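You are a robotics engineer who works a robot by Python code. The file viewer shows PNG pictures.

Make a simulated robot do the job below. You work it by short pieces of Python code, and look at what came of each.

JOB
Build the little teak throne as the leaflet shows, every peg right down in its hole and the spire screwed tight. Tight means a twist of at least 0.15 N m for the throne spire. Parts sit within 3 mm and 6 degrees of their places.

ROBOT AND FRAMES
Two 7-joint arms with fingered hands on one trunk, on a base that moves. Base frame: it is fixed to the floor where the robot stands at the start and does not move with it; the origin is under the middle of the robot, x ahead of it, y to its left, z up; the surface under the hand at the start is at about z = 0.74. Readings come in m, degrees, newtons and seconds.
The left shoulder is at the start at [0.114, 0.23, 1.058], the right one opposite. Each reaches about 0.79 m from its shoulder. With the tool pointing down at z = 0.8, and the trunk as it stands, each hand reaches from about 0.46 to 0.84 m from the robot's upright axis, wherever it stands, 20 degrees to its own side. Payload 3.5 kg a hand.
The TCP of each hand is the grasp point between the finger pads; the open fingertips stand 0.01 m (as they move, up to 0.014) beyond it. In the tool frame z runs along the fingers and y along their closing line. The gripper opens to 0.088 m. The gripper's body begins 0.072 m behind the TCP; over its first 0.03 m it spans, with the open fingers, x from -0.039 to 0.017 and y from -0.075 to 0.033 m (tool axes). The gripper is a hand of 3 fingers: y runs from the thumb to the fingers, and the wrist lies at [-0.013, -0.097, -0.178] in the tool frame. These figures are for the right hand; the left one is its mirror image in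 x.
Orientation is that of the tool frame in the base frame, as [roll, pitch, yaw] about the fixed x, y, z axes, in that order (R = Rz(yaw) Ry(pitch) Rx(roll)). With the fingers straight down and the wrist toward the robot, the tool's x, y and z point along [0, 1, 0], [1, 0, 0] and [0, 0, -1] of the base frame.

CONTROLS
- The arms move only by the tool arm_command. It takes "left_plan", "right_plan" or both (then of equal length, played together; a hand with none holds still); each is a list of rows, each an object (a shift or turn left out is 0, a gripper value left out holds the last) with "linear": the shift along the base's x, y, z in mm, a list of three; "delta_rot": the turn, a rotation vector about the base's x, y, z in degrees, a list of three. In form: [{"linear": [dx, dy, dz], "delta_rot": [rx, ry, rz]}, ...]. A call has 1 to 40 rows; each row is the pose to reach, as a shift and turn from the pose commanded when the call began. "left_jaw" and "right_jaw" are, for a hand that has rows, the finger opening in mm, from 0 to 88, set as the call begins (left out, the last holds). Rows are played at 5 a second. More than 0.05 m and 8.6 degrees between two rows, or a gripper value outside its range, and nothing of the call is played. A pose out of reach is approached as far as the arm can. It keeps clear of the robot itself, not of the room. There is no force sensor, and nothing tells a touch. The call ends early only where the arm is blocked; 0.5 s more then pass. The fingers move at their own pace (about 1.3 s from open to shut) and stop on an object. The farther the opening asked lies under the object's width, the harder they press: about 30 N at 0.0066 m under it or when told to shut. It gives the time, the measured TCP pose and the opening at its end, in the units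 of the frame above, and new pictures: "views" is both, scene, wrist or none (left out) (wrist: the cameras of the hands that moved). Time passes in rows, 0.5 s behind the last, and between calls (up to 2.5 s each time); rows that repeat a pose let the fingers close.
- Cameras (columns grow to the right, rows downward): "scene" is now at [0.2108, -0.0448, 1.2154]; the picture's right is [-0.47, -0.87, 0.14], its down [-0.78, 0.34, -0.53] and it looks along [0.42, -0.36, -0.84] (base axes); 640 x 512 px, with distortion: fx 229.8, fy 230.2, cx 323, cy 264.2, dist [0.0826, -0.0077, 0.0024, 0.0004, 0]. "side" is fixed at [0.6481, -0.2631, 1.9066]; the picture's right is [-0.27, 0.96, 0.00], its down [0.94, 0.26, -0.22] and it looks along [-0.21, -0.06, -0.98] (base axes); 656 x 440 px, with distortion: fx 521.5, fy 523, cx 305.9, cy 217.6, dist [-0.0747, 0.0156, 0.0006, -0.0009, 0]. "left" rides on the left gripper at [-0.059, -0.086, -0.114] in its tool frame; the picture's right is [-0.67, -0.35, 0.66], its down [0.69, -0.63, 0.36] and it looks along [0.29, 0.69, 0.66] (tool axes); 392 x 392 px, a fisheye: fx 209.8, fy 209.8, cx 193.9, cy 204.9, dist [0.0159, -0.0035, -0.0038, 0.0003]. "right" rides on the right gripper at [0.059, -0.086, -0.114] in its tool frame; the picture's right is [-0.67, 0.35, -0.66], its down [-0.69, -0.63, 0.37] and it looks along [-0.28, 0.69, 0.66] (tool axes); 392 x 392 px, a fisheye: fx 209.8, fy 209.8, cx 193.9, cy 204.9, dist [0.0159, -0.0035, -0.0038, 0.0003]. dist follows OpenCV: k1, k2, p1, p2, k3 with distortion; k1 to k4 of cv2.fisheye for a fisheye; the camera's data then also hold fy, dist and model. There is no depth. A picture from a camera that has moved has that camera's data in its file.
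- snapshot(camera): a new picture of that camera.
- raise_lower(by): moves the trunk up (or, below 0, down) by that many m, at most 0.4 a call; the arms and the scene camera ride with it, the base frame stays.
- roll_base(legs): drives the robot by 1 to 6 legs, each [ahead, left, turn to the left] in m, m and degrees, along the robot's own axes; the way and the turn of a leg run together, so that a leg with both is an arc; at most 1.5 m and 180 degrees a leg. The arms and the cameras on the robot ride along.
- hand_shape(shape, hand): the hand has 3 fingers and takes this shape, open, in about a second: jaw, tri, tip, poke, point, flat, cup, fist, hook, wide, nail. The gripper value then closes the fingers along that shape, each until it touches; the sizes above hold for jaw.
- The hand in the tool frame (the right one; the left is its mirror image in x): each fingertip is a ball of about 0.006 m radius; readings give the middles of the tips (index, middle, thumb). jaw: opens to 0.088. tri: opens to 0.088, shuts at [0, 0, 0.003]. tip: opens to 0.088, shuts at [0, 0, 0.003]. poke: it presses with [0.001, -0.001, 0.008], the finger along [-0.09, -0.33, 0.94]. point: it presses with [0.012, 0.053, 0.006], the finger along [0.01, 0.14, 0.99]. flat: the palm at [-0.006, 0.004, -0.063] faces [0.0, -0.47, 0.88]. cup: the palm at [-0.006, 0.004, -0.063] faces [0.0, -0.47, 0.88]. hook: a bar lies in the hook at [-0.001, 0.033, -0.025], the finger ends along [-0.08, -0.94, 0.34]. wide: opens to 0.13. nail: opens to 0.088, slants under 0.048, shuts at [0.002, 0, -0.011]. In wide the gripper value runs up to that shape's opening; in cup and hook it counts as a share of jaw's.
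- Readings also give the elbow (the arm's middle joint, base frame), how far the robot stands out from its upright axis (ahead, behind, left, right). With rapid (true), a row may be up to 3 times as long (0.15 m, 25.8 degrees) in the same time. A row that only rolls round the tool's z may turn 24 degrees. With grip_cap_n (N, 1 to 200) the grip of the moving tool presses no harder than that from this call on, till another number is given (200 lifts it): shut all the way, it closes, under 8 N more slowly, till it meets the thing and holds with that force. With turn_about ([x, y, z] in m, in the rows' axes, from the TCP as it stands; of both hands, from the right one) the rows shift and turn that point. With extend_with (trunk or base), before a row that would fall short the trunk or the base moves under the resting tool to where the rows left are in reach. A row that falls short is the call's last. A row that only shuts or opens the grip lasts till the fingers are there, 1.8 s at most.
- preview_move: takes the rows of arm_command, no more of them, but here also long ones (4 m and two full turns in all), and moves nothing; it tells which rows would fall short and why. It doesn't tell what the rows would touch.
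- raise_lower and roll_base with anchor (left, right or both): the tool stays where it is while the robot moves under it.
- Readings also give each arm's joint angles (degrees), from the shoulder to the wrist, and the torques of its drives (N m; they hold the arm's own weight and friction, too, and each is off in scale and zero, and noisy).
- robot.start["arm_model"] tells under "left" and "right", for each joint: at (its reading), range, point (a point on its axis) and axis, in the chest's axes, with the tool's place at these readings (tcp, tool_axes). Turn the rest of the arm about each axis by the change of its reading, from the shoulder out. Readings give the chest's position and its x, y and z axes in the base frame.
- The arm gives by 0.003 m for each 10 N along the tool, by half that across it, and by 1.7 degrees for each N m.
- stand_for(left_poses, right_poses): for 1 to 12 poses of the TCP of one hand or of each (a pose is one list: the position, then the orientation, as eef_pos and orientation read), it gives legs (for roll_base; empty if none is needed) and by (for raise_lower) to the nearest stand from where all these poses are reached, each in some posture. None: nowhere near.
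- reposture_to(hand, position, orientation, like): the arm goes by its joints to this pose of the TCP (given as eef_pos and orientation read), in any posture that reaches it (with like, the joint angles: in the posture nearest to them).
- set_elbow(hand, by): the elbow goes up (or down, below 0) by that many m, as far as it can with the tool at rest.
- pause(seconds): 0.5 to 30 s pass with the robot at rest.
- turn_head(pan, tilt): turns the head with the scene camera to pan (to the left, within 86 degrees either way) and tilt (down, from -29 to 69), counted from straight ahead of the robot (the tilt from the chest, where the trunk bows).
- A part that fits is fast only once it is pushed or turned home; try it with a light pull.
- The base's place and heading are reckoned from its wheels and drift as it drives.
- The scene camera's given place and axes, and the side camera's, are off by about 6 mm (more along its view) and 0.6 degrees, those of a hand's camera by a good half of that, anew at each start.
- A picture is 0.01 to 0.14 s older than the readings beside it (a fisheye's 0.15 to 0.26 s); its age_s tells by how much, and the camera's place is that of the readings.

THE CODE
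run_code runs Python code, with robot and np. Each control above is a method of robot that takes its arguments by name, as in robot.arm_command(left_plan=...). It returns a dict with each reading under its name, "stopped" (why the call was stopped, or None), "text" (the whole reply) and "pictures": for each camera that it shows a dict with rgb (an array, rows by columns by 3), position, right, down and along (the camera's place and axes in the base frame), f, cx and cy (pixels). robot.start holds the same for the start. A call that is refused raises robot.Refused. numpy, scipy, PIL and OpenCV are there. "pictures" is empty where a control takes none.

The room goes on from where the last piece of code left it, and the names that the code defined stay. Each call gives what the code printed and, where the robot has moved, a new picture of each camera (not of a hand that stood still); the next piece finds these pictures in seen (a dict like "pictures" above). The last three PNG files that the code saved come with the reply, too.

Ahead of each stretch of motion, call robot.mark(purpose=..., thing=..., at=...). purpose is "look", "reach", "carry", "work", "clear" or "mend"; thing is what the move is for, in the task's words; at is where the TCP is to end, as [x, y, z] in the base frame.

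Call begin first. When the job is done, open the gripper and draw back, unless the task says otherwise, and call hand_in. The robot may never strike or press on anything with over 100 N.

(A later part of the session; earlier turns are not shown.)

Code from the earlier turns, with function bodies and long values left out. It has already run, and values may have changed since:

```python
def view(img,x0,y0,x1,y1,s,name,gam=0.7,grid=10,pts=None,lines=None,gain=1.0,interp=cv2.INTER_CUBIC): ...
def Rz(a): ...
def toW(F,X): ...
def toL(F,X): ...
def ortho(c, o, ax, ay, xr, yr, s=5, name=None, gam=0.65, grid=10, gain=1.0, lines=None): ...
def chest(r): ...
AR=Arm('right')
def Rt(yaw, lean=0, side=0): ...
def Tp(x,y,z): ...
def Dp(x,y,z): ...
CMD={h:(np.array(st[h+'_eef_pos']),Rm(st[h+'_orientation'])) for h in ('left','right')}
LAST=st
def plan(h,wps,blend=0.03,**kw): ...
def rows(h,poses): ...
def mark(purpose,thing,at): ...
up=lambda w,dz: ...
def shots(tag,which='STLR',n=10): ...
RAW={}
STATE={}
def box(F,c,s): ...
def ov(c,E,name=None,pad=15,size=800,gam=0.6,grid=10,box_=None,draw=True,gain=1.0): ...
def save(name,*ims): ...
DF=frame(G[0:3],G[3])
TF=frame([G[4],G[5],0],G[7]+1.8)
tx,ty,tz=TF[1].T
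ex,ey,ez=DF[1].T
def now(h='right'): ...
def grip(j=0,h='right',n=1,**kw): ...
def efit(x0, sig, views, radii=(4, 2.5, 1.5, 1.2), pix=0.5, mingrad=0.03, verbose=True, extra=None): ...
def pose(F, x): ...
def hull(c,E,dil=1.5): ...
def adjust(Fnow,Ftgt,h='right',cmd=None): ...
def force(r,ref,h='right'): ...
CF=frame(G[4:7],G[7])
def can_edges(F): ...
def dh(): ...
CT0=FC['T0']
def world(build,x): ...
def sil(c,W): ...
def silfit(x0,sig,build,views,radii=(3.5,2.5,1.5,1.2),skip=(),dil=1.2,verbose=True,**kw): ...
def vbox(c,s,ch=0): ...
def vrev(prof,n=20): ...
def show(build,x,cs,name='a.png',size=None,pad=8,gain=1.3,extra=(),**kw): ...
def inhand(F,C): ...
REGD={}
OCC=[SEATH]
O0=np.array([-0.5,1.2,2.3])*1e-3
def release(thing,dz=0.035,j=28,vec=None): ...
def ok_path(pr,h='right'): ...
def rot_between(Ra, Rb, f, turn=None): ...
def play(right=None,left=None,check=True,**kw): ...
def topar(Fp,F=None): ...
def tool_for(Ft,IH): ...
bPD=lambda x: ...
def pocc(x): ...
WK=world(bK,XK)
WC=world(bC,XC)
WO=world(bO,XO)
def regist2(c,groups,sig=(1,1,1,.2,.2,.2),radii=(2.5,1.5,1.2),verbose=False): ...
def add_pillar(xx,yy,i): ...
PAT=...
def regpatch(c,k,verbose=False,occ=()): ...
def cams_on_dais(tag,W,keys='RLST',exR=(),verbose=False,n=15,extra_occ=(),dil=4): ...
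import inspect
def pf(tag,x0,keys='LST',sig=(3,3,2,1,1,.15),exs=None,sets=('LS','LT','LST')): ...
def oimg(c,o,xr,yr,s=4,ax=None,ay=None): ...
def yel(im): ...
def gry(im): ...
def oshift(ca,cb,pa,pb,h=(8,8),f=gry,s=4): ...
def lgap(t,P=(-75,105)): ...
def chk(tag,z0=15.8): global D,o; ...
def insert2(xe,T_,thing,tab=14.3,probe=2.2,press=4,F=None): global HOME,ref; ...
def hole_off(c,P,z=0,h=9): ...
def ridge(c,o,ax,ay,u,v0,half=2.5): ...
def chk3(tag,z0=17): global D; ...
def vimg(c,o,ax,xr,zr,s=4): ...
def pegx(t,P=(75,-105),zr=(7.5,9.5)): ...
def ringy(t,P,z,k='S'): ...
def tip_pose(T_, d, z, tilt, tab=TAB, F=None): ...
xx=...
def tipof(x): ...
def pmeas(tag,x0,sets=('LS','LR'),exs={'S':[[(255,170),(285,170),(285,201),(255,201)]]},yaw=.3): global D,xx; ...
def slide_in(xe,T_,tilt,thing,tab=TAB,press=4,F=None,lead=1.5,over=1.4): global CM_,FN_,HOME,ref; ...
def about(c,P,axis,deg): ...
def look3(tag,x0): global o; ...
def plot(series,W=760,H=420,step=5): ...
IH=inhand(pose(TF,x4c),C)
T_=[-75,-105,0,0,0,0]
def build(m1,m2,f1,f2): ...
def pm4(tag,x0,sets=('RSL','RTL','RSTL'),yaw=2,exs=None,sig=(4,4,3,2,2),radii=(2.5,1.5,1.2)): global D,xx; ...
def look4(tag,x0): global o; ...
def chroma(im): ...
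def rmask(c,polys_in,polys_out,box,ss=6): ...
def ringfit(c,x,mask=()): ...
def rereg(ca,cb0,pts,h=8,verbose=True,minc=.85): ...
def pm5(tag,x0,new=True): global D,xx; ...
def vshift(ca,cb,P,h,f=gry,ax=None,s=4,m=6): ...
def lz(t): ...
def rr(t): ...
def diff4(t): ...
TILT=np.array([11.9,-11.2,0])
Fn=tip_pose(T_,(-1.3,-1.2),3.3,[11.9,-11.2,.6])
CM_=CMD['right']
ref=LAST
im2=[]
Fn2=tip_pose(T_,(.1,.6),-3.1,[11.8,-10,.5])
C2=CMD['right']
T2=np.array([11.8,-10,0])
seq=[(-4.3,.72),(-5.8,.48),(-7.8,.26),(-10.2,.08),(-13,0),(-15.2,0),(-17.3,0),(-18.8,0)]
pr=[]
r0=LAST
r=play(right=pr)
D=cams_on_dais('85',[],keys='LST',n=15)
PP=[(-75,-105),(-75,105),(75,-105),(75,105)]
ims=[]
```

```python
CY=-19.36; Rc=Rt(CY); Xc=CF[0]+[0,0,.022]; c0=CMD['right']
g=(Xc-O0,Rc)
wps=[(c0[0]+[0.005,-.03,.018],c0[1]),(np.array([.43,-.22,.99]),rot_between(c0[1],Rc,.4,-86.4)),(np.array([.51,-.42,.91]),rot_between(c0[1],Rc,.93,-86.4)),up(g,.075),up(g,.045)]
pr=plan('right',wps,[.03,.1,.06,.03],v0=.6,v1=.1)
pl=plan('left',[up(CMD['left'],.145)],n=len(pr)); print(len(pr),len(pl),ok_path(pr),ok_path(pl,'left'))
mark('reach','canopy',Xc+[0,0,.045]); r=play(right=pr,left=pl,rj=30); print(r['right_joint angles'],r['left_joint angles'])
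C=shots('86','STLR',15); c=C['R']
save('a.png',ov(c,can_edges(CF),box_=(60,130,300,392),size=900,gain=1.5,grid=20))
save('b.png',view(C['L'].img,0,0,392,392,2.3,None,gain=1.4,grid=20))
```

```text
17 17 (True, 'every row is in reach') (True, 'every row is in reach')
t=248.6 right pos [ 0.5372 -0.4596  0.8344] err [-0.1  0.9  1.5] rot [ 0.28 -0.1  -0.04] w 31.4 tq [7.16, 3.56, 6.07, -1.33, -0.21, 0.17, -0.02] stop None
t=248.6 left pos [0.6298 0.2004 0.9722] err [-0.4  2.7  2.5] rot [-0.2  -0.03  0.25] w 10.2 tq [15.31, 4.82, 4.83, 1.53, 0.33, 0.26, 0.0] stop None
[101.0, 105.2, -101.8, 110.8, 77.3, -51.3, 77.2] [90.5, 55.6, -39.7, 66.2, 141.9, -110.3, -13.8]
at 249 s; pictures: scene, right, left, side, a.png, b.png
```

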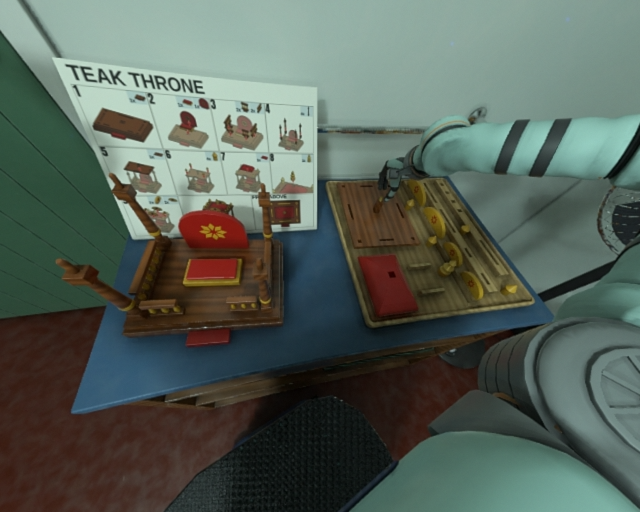

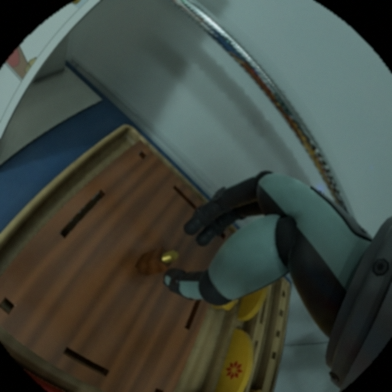

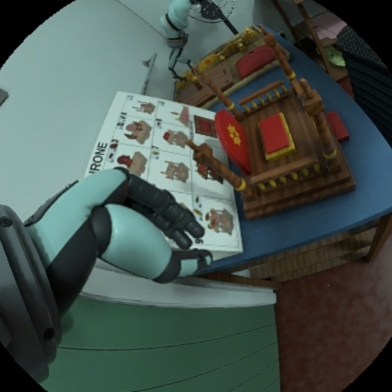

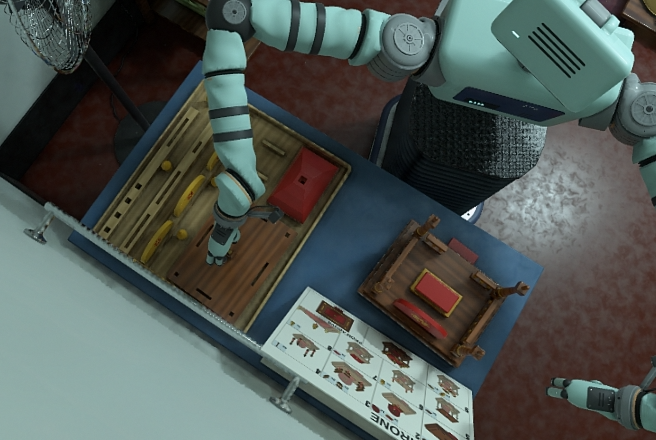

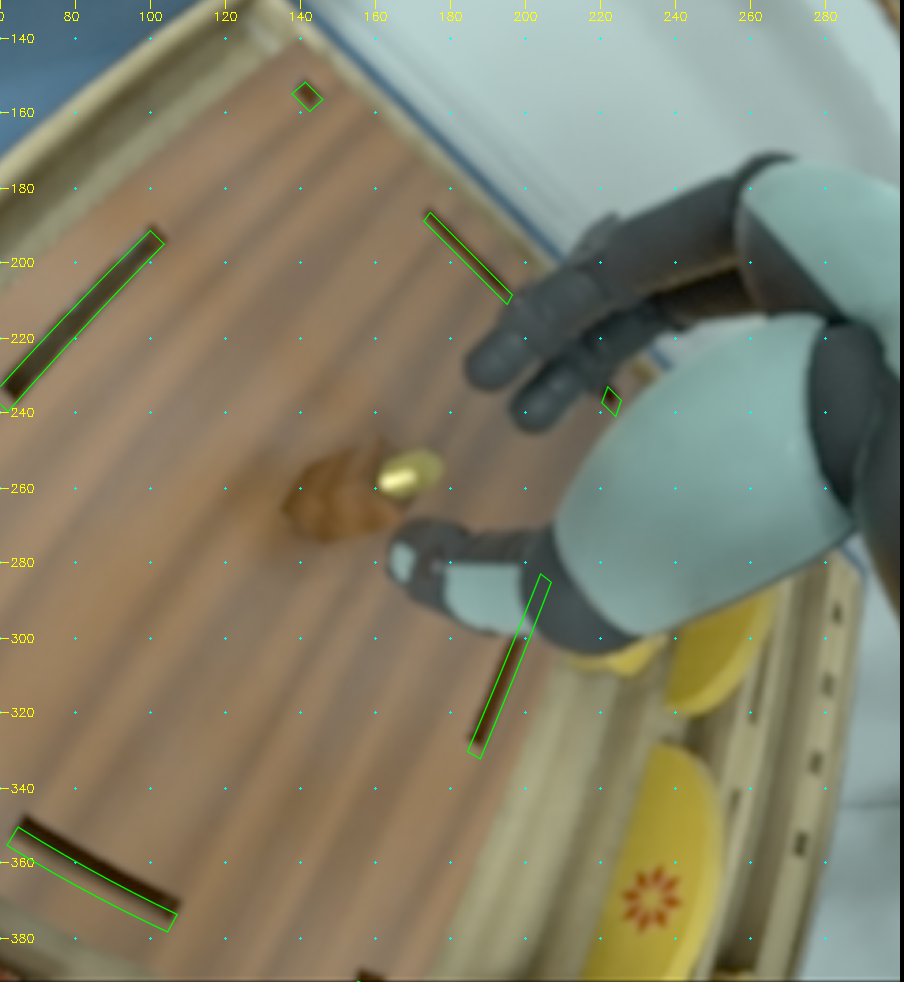

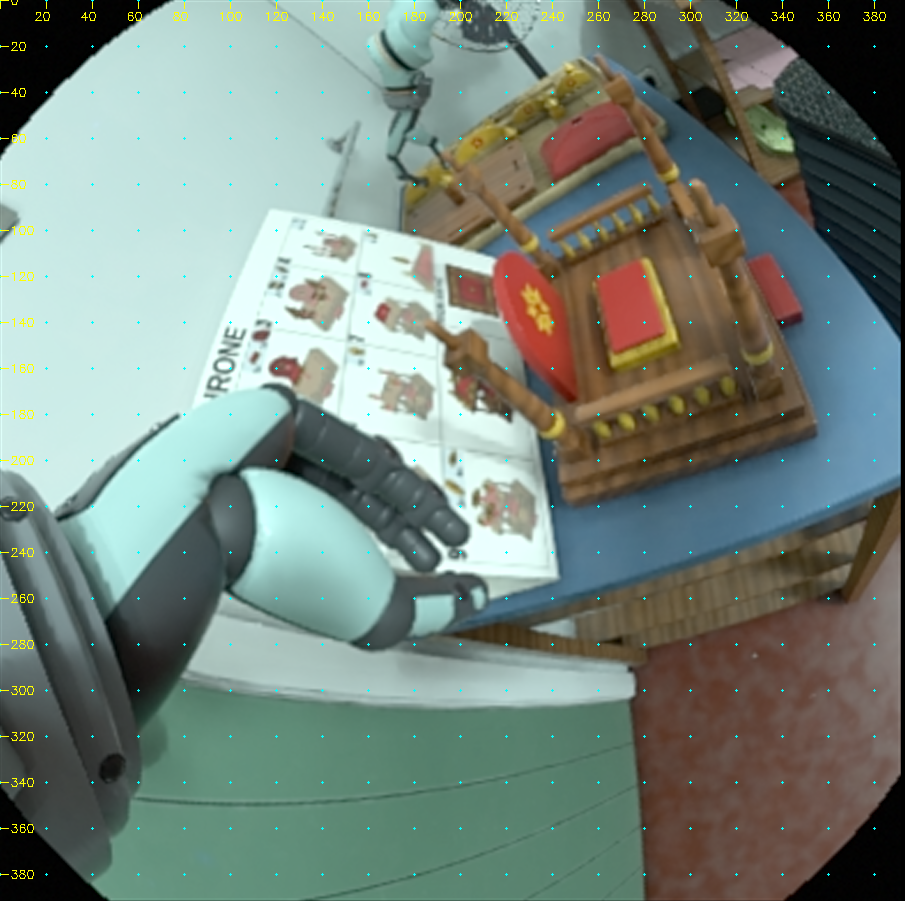

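```python
save('a.png',view(c.img,125,235,185,285,15,None,gain=2,gam=.8,grid=5))
save('b.png',ortho(c,CF[0],CF[1][:,0],CF[1][:,1],(-135,135),(-105,105),s=4.5,grid=10,gain=1.8))
```

```text
at 249 s; pictures: a.png, b.png
```

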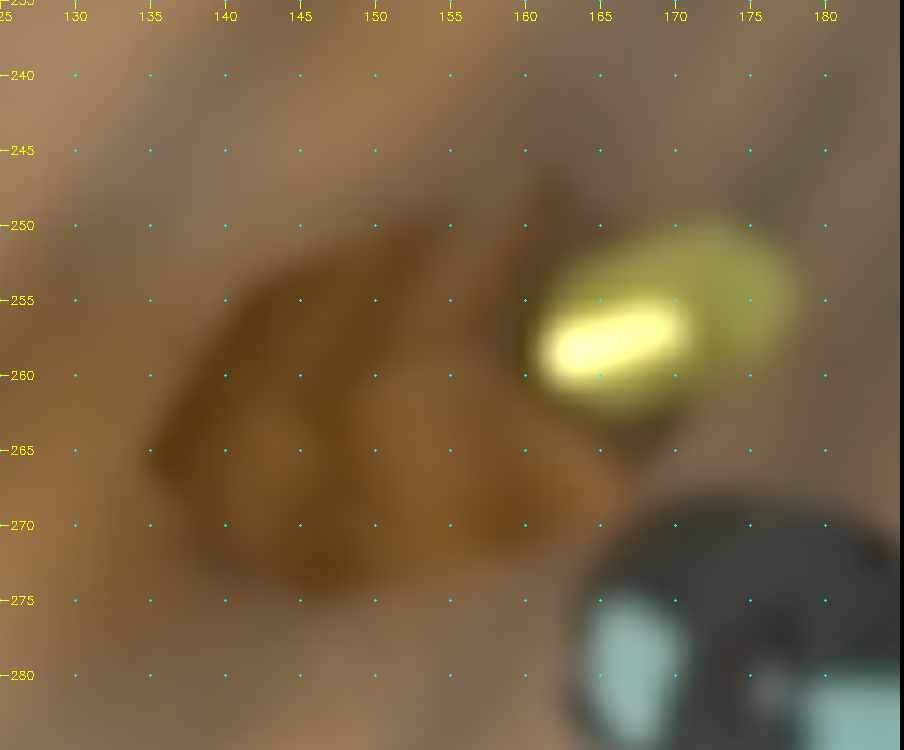

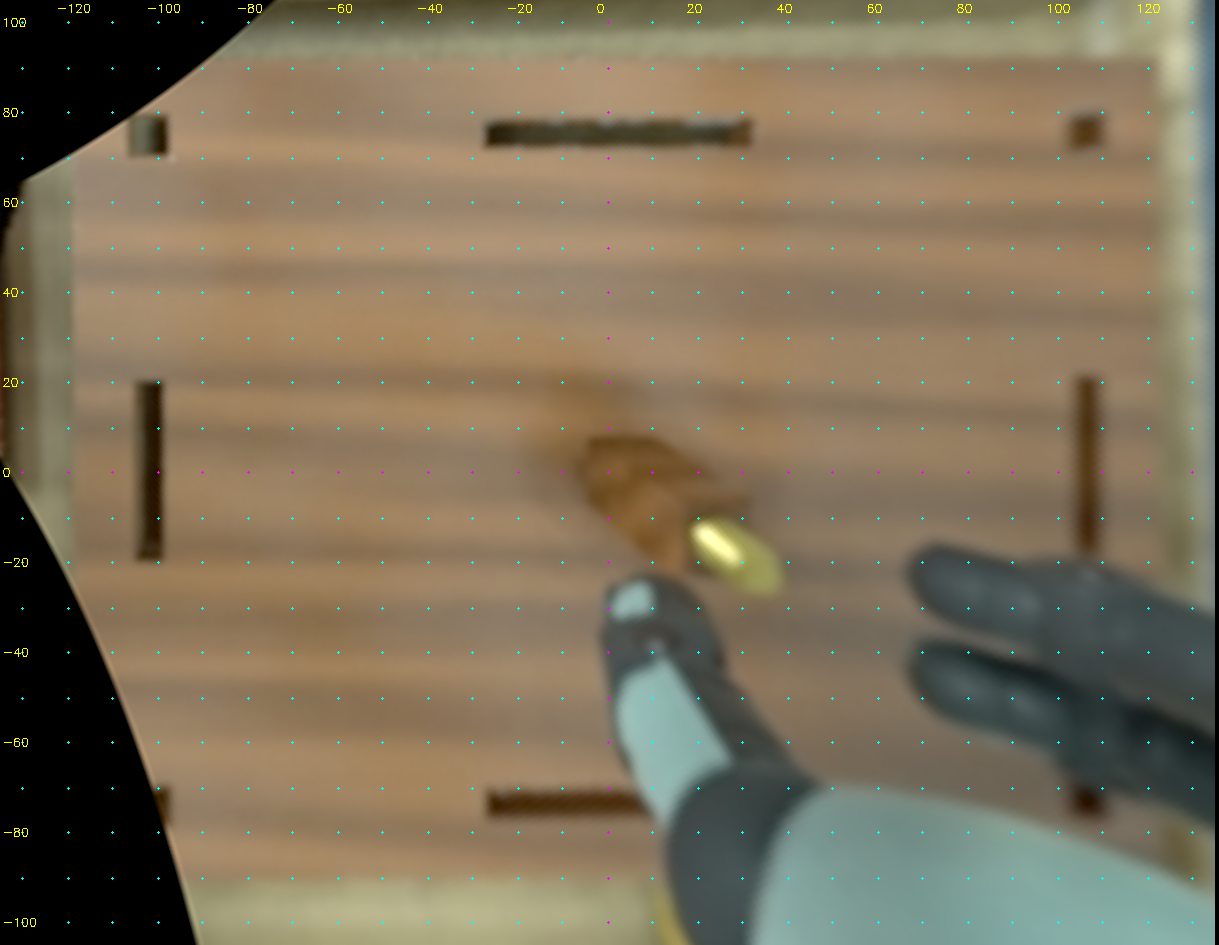

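```python
def rc_(F,x,y,a,b,z=0): return box(F,(x,y,z),(a,b,0))[0]
def can_feat(F,q):
    hs,ls,ss,sw,LX,LY=q
    return [rc_(F,x,y,hs,hs) for x in (-105,105) for y in (-75,75)]+[rc_(F,0,75,ls,sw),rc_(F,0,-75,ls,sw),rc_(F,105,0,sw,ss),rc_(F,-105,0,sw,ss),rc_(F,0,0,LX,LY)]
HPc=[(160,265),(205,262),(212,245),(180,245),(180,220),(215,182),(262,165),(392,165),(392,392),(280,300),(215,312),(165,295)]
xq=efit([2.5,1,0,0,0,0,8.5,60,40,5.3,242,182],[3,3,3,.3,.3,1,1,2,2,1,3,3],[(lambda x:(c,can_feat(pose(CF,x[:6]),x[6:])),[HPc])],radii=(3,2,1.5,1.2),mingrad=.02)
CF2=pose(CF,xq[:6]); CQ=xq[6:]
def post(q): w,h,r_,h2=q; return [vbox((0,0,h/2),(w,w,h)),vrev([(r_,h),(r_,h2-1),(r_-.8,h2)],16)]
bPost=lambda x:(CF2,post(x))
qp=silfit([13,34,4,50],[2,5,1,5],bPost,[(c,[HPc])],radii=(3,2,1.5,1.2),mingrad=.012)
save('a.png',ov(c,sil(c,world(bPost,qp))+[(e,(0,255,255)) for e in box(CF2,(0,0,qp[1]/2),(qp[0],qp[0],qp[1]))],box_=(125,230,185,290),size=800,gain=2))
save('b.png',ov(C['S'],sil(C['S'],world(bPost,qp))+can_feat(CF2,CQ),size=700,gain=2),ov(C['L'],sil(C['L'],world(bPost,qp))+can_feat(CF2,CQ),size=700,gain=1.5))
```

```text
fit [  3.36   0.35  -1.43   0.1    0.1    0.29   7.95  59.16  39.76   4.72 244.39 183.68] 
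 sd [0.14 0.12 0.21 0.16 0.15 0.08 0.29 0.53 0.4  0.19 0.81 0.82] [(390, 0.2)]
fit [14.65 35.77  4.02 50.87]
at 249 s; pictures: a.png, b.png
```

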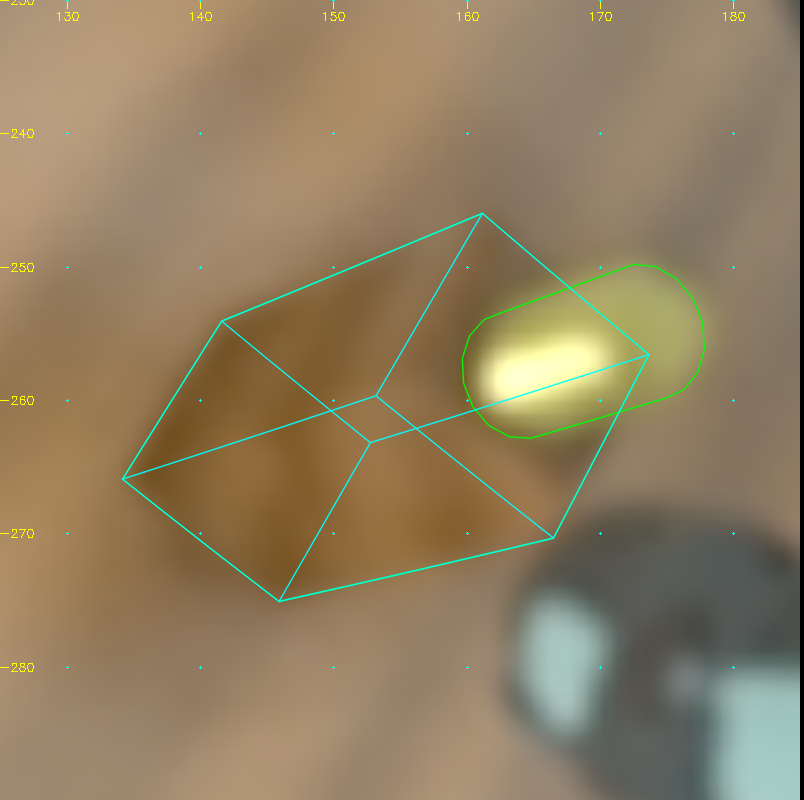

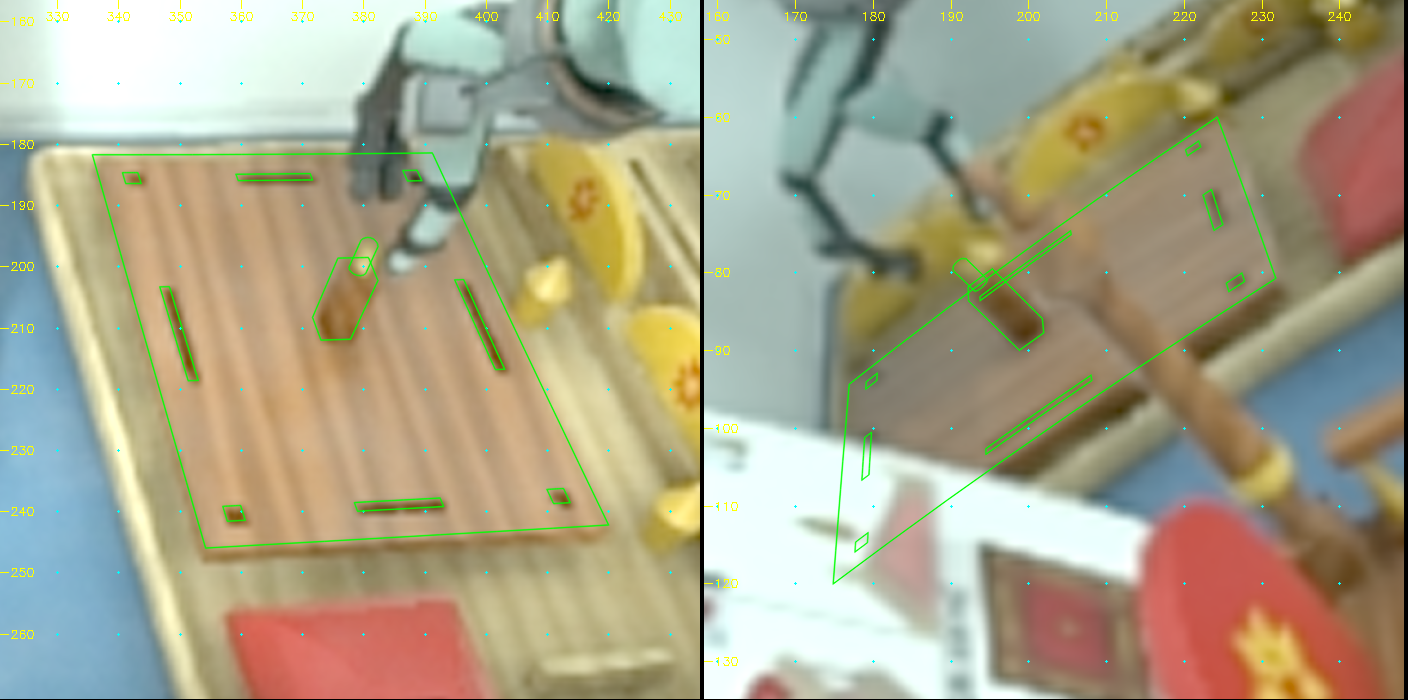

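```python
CAN_T=10.0
for nm,yaw,side in (('A',0,35),('B',-90,35)):
    Rg=CF2[1]@Rt(yaw,0,side); Xg=toW(CF2,[0,0,.023])-Rg@np.array([-.002,-.001,.003]); IHc=(Rg.T@(CF2[0]-Xg),Rg.T@CF2[1])
    ps=[(Xg,Rg),(Xg+[-.08,0,.2],Rg),tool_for((np.array([.44,-.36,.985]),pose(DF,[0,0,0,0,0,90])[1]),IHc),tool_for(pose(DF,[0,0,200,0,0,90]),IHc),tool_for(pose(DF,[0,0,154,0,0,90]),IHc)]
    r=robot.preview_move(right_plan=rows('right',ps)); print(nm,r['text'].split('\n')[0])
    q=np.array(LAST['right_joint angles'])
    for p_ in ps: q,e=AR.ik(p_[0],p_[1],q,chest(LAST)); print('   ',q.round(0),round(e,4))
print(AR.rg)
PP=[(-75,-105),(-75,105),(75,-105),(75,105)]
WP=[world(bPD,np.array([*p,0,0,0,0.]))[:6] for p in PP]
cL=C['L']; save('a.png',ov(cL,sum([sil(cL,w_) for w_ in WP],[])+sil(cL,WO)+sil(cL,WK)+sil(cL,WC[1:]),size=1100,gain=1.4,pad=6))
```

```text
A right hand would fall short: row 3, 4 (row 3: joint 5 at its end (1 is at the shoulder); short by 0.037 m and 32.0 degrees; another posture of the arm reaches the last pose; with extend_with the robot looks for a place from which the rows are in reach)
    [ 54. 104. -71.  96. 161. -14. -10.] 0.0002
    [ 69. 134. -67. 110. 161. -38.  16.] 0.0
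    [ 167.  117. -144.  110.  161.  -90.   -5.] 0.1157
    [109.  56. -72.  88. 161. -76.  15.] 0.0
    [104.  55. -73.  90. 157. -71.  12.] 0.0
B right hand would fall short: row 4, 5 (row 4: the arm would meet the robot's body; short by 0.355 m and 2.0 degrees; another posture of the arm reaches the last pose; with extend_with the robot looks for a place from which the rows are in reach)
    [  32.   34.    5.  110.   41. -143.  169.] 0.0
    [  66.   12.   36.  129.   11. -160.  115.] 0.0001
    [ 127.    7.   96.  133.    2. -160.    3.] 0.0001
    [167. -20. 144. 115. -47. -86.  -2.] 0.1151
    [167. -20. 144. 121. -45. -89.  -7.] 0.13
[[ -66.  170.]
 [ -23.  147.]
 [-147.  147.]
 [   2.  144.]
 [-164.  164.]
 [-164.  164.]
 [-172.  172.]]
at 249 s; pictures: scene, side, a.png
```

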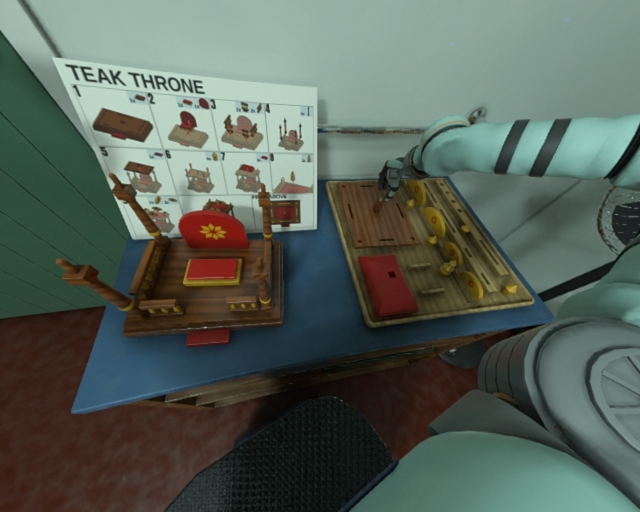

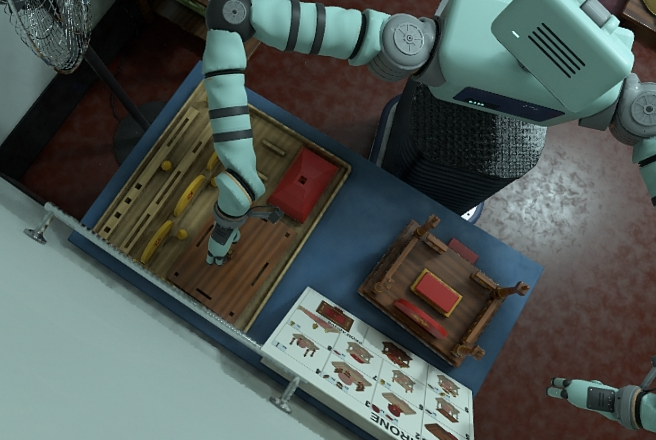

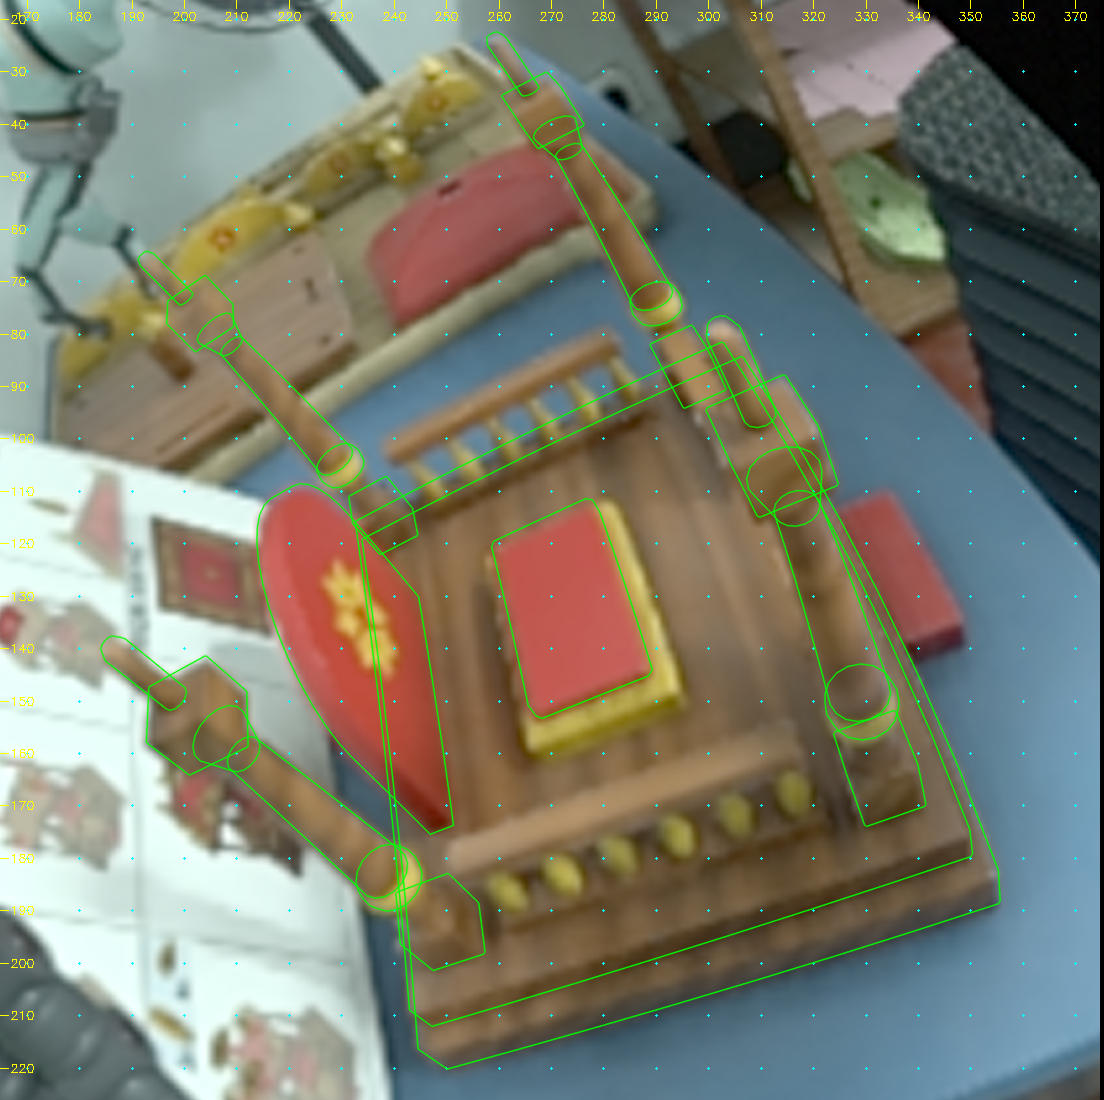

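```python
def canpath(turn,fs=(.1,.45,.85)):
    Rend=pose(DF,[0,0,0,0,0,90 if turn>0 else -90])[1]; tt=np.degrees(np.arctan2(*(Rend@CF2[1].T)[[1,0],0]))
    Ry=lambda f:Rz(tt*f)@CF2[1]
    return [(CF2[0]+[0,0,.045],CF2[1]),(CF2[0]-tx*.045+[0,0,.12],CF2[1]),(CF2[0]-tx*.055+ty*.02+[0,0,.205],Ry(fs[0])),(np.array([.485,-.30,.995]),Ry(fs[1])),(np.array([.495,-.13,.997]),Ry(fs[2])),(Dp(0,0,212),Rend),(Dp(0,0,157),Rend)]
for yaw,side,turn in ((0,35,90),(0,28,90),(0,-30,90),(90,30,-90),(90,-30,-90),(0,0,90)):
  for fs in ((.1,.45,.85),(0,.25,.7)):
    Rg=CF2[1]@Rt(yaw,0,side); Xg=toW(CF2,[0,0,.023])-Rg@np.array([-.002,-.001,.003]); IHc=(Rg.T@(CF2[0]-Xg),Rg.T@CF2[1])
    ps=[(Xg+[0,0,.04],Rg),(Xg,Rg)]+[tool_for(F_,IHc) for F_ in canpath(turn,fs)]
    t=robot.preview_move(right_plan=rows('right',ps))['text'].split('\n')[0]; print(yaw,side,turn,fs,t[:150])
    q=np.array(LAST['right_joint angles']); out=[]
    for p_ in ps: q,e=AR.ik(p_[0],p_[1],q,chest(LAST)); out.append(q.round(0).astype(int).tolist()+[round(e,3)])
    if t.startswith('every'): print('    ',out[1],out[5],out[-1]); break
```

```text
0 35 90 (0.1, 0.45, 0.85) every row is in reach
     [54, 104, -70, 96, 161, -14, -10, np.float64(0.0)] [75, 110, -49, 107, 160, -64, 22, np.float64(0.0)] [91, 49, -52, 89, 146, -84, 26, np.float64(0.0)]
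0 28 90 (0.1, 0.45, 0.85) every row is in reach
     [90, 104, -107, 99, 128, -11, 18, np.float64(0.0)] [118, 110, -90, 111, 149, -65, 26, np.float64(0.0)] [113, 58, -83, 94, 156, -63, 7, np.float64(0.0)]
0 -30 90 (0.1, 0.45, 0.85) every row is in reach
     [99, 87, -105, 109, 68, -84, 96, np.float64(0.0)] [128, 98, -88, 134, 102, -96, 65, np.float64(0.0)] [122, 57, -83, 125, 84, -71, 52, np.float64(0.0)]
90 30 -90 (0.1, 0.45, 0.85) right hand would fall short: row 2, 3, 4, 5, 6, 7, 8, 9 (row 2: joint 5, 6 at its end (1 is at the shoulder); short by 0.04 m and 2.0 degrees; another
90 30 -90 (0, 0.25, 0.7) right hand would fall short: row 2, 3, 4, 5, 6, 7, 8, 9 (row 2: joint 5, 6 at its end (1 is at the shoulder); short by 0.04 m and 2.0 degrees; another
90 -30 -90 (0.1, 0.45, 0.85) every row is in reach
     [56, 103, -67, 95, 161, -33, -105, np.float64(0.0)] [23, 144, 5, 130, 104, -44, 39, np.float64(0.0)] [-40, 144, 81, 122, 119, -108, 128, np.float64(0.218)]
0 0 90 (0.1, 0.45, 0.85) every row is in reach
     [96, 100, -104, 108, 69, -45, 82, np.float64(0.0)] [123, 107, -85, 122, 121, -75, 46, np.float64(0.0)] [120, 60, -84, 110, 119, -56, 24, np.float64(0.0)]
at 249 s; pictures: scene, side
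```

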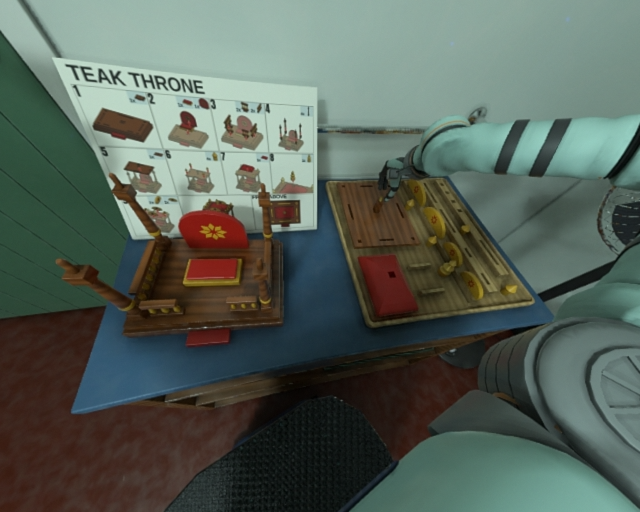

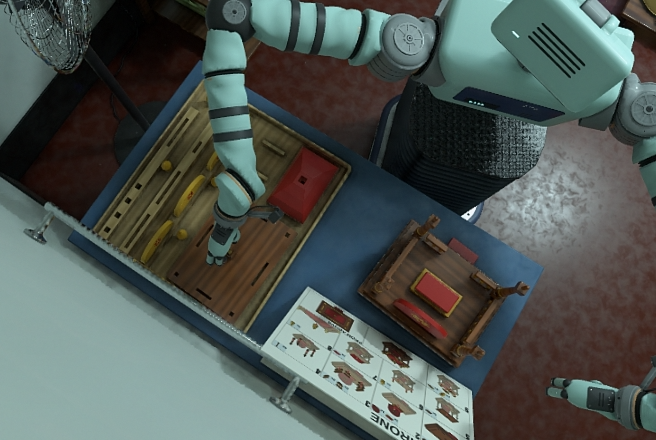

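```python
cin=inhand(CF2,C); c0=CMD['right']
CFc=(c0[0]+c0[1]@cin[0],c0[1]@cin[1])      # canopy in the commanded frame
Rg=Rz(np.degrees(np.arctan2(CF2[1][1,0],CF2[1][0,0])))@Rt(0,0,-33); Xg=toW(CFc,[0,0,.024])-Rg@np.array([-.0018,-.0015,.003])
mark('reach','canopy',Xg+O0); r=play(right=plan('right',[(Xg+[0,0,.014],Rg),(Xg,Rg)],[.01],v=.012,v1=.1))
C=shots('87','RS',15); c=C['R']
def canfit_tray(c,x0):
    return efit(x0,[3,3,2,.4,.4,.5],[(lambda x:(c,can_feat(pose(CF2,x),CQ)),[HPc])],radii=(4,3,2,1.5,1.2),mingrad=.02)
x_=canfit_tray(c,np.zeros(6)); CF3=pose(CF2,x_)
print('post in hand',(inhand((toW(CF3,[0,0,.024]),CF3[1]),C)[0]*1000).round(1),r['right_fingertips'],r['right_joint angles'])
save('a.png',ov(c,can_feat(CF3,CQ)+sil(c,[toW(CF3,p/1000) for p in post(qp)]),box_=(0,60,330,390),size=990,gain=1.6,grid=20))
```

```text
t=250.7 right pos [ 0.5426 -0.4579  0.7932] err [0.3 1.6 3.7] rot [-0.06 -0.16 -0.12] w 31.4 tq [9.82, 3.34, 5.13, -0.87, -0.45, -0.18, 0.01] stop None
fit [-0.02  0.27  0.31  0.07  0.18 -0.38] 
 sd [0.12 0.14 0.1  0.08 0.06 0.09] [(363, 0.22)]
post in hand [-2.9 -1.9  2.1] [[0.0055, 0.0213, 0.0036], [-0.0092, 0.0206, 0.003], [0.0002, -0.0216, 0.0026]] [103.4, 86.0, -109.9, 110.4, 69.3, -88.0, 98.3]
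at 251 s; pictures: scene, right, side, a.png
```

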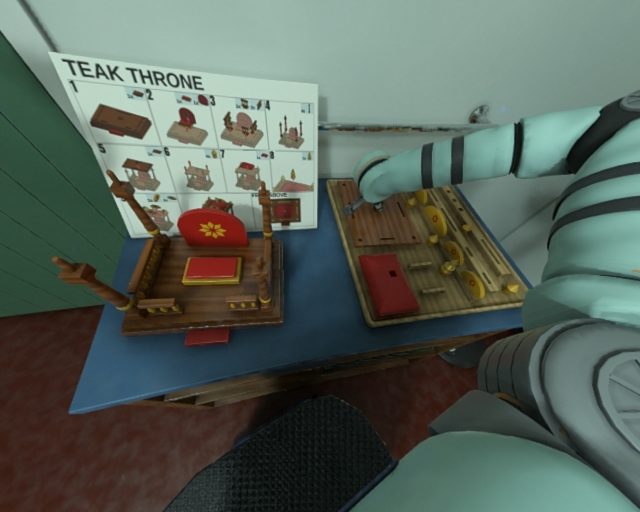

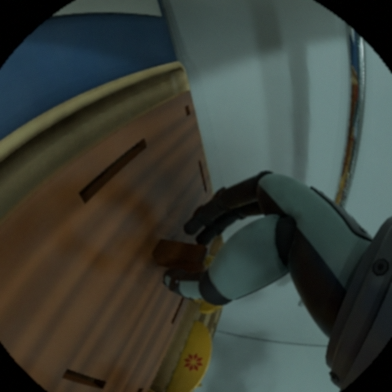

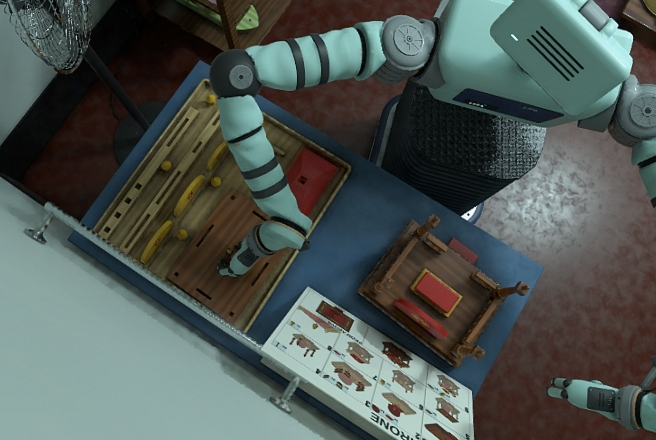

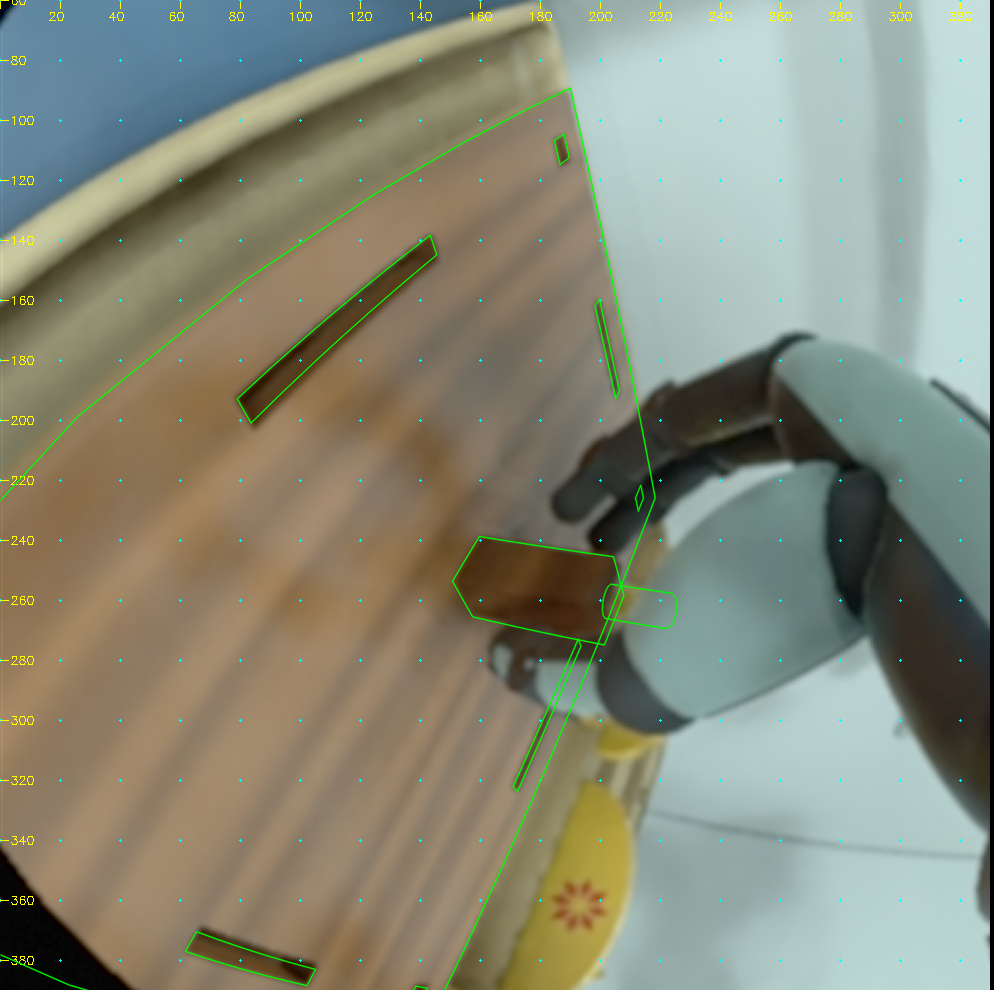

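```python
grip(0,grip_cap_n=20)
C=shots('88','STLR',25); c=C['R']
x_=canfit_tray(c,np.zeros(6)); CF3=pose(CF2,x_); IHc=inhand(CF3,C); print('post in hand',(inhand((toW(CF3,[0,0,.024]),CF3[1]),C)[0]*1000).round(1))
# joint fit: L camera pose (absolute) from dais + pillars
def pill_groups(c,X=None,others=()):
    g=[]; W=[world(bPD,np.array([*p,0,0,0,0.]) if X is None else X[i]) for i,p in enumerate(PP)]
    for i,w_ in enumerate(W):
        di=np.linalg.norm(w_[0].mean(0)[:2]-c.p[:2]); front=[hull(c,[o_],1.5) for o_ in OCC if np.linalg.norm(o_.mean(0)[:2]-c.p[:2])<di-.03]
        for j in (1,2,3,5):
            g.append((sil(c,[w_[j]]),front+[hull(c,[w_[k]],1.2) for k in range(7) if k!=j]+list(others)))
    return g
cL=C['L']; hs=[hull(cL,[w_],1.5) for w_ in OCC]; step=hull(cL,[toW(DF,vbox((-115,0,-28),(40,76,22))/1000)],3)
gd=[(sil(cL,WK),hs[:1]+hs[2:]),(sil(cL,WC[1:]),hs[1:]),(sil(cL,WO[1:]),hs+[step,hull(cL,WO[:1],1.5)]),([box(DF,(0,-.4,0),(190.7,254.6,0))[0]],hs)]
La=regist2(cL,gd,verbose=True); Lb=regist2(cL,gd+pill_groups(cL),verbose=True)
Sa=regpatch(C['S'],'S',True); Ta=CT0.copy(); Ta.img=C['T'].img
PXD=[]
for i,p in enumerate(PP):
    x0=np.array([*p,0,0,0,0.]); vs=[]
    for c_ in (Lb,Sa,Ta):
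        di=np.linalg.norm(Dp(*p,0)[:2]-c_.p[:2]); vs.append((c_,[hull(c_,[o_],1.5) for o_ in OCC if np.linalg.norm(o_.mean(0)[:2]-c_.p[:2])<di-.03 and c_ is not Ta]))
    x_=silfit(x0,[.4,.4,1,1,1,3],bPD,vs,radii=(1.5,1.2),mingrad=.012,skip=(6,7)); PXD.append(x_); print('   pin top',(toL(DF,toW(pose(DF,x_),[0,0,.1727]))*1000-[*p,0]).round(2))
```

```text
t=253.2 right pos [ 0.5414 -0.458   0.7913] err [-0.9  1.5  1.8] rot [ 0.04 -0.19 -0.12] w 10.3 tq [11.46, 4.14, 5.95, -1.33, -0.72, -0.44, -0.03] stop None
tips [[0.5, 8.2, 1.8], [-8.8, 8.7, 2.9], [0.1, -12.1, 1.7]]
fit [-0.91  3.23  1.8   0.3   0.72 -0.78] 
 sd [0.14 0.19 0.14 0.13 0.09 0.15] [(258, 0.37)]
post in hand [-1.  -1.6 -1.3]
fit [-0.39 -0.05  0.97 -0.09  0.2   0.14] 
 sd [0.75 0.65 0.66 0.11 0.12 0.11] [(63, 0.24), (65, 0.19), (97, 0.38), (88, 0.32)]
fit [-0.47 -0.29 -0.37 -0.21 -0.04 -0.07] 
 sd [0.29 0.27 0.32 0.06 0.06 0.05] [(64, 0.26), (65, 0.16), (94, 0.28), (89, 0.39), (9, 0.49), (2, 0.5), (33, 0.28), (14, 0.19), (27, 0.31), (3, 0.59), (35, 0.45), (20, 0.25), (8, 0.32), (1, 0.17), (32, 0.27), (13, 0.26), (24, 0.16), (4, 0.12), (37, 0.72), (18, 0.2)]
S 13 [-0.81  0.08  0.06  0.01 -0.06  0.03] 0.08
fit [ -75.1  -104.77    0.43   -0.13    0.14   -0.42]
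   pin top [  0.33   0.64 173.13]
fit [-74.4  104.89   0.82  -0.17  -0.11  -2.64]
   pin top [  0.29   0.41 173.52]
fit [  75.06 -104.63    0.48   -0.01   -0.02    0.7 ]
   pin top [ -0.01   0.41 173.18]
fit [ 74.84 105.17   0.47   0.1    0.1   -2.76]
   pin top [  0.12  -0.14 173.17]
at 253 s; pictures: scene, right, side
```

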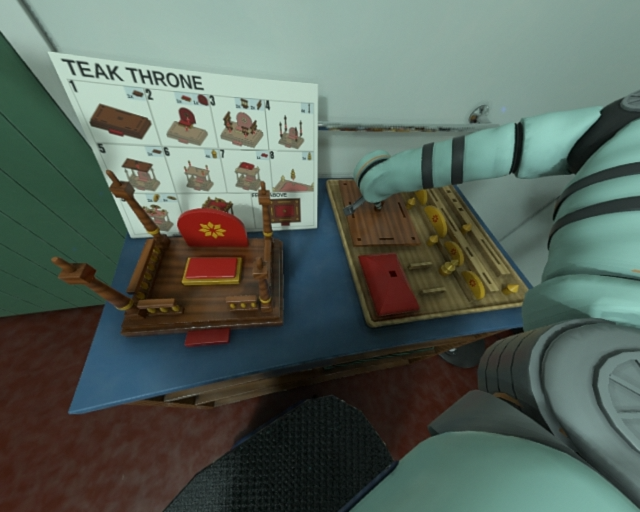

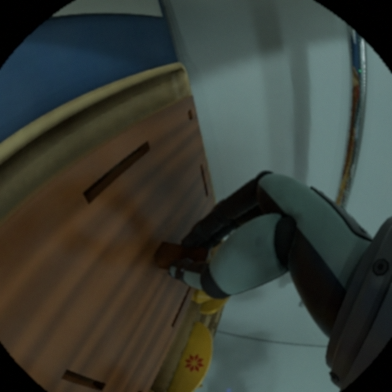

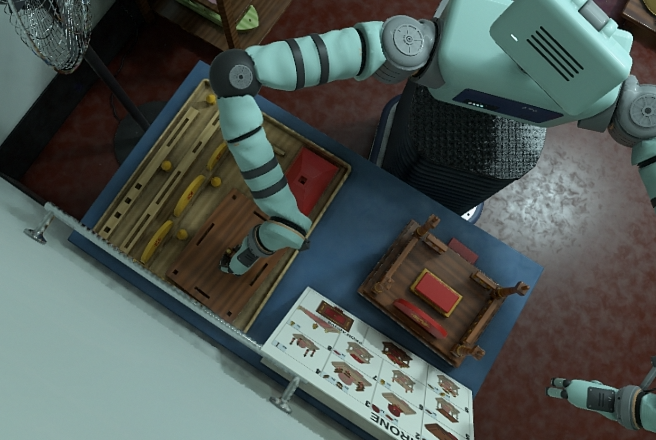

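```python
c=C['R']; HPc2=[(163,258),(178,240),(178,225),(215,182),(262,165),(392,165),(392,392),(280,300),(215,312),(165,290)]
def canfit_tray(c,x0,radii=(4,3,2,1.5,1.2)):
    return efit(x0,[3,3,2,1,1,1.5],[(lambda x:(c,can_feat(pose(CF2,x),CQ)),[HPc2])],radii=radii,mingrad=.015)
x_=canfit_tray(c,topar(CF3,CF2)); CF3=pose(CF2,x_); IHc=inhand(CF3,C); print('post in hand',(inhand((toW(CF3,[0,0,.024]),CF3[1]),C)[0]*1000).round(1))
print(force(LAST,STATE['87'][0]),CMD['right'][0],now()[0])
save('a.png',ov(c,can_feat(CF3,CQ)+sil(c,[toW(CF3,p/1000) for p in post(qp)]),box_=(0,60,330,390),size=900,gain=1.8,grid=20))
save('b.png',view(RAW['R87'].img,140,205,230,300,8,None,gain=2.5),view(RAW['R88'].img,140,205,230,300,8,None,gain=2.5))
save('c.png',view(Lb.img,90,10,370,240,4,None,gain=1.4,grid=20))
```

```text
fit [-0.69  2.92  2.33 -0.22  1.01 -2.33] 
 sd [0.25 0.22 0.23 0.16 0.19 0.31] [(299, 0.25)]
post in hand [-1.4 -1.3 -1.7]
[-0.09 -0.68  3.91  0.24  0.09  0.04] [ 0.5423 -0.4595  0.7895] [ 0.5421 -0.4574  0.791 ]
at 253 s; pictures: a.png, b.png, c.png
```

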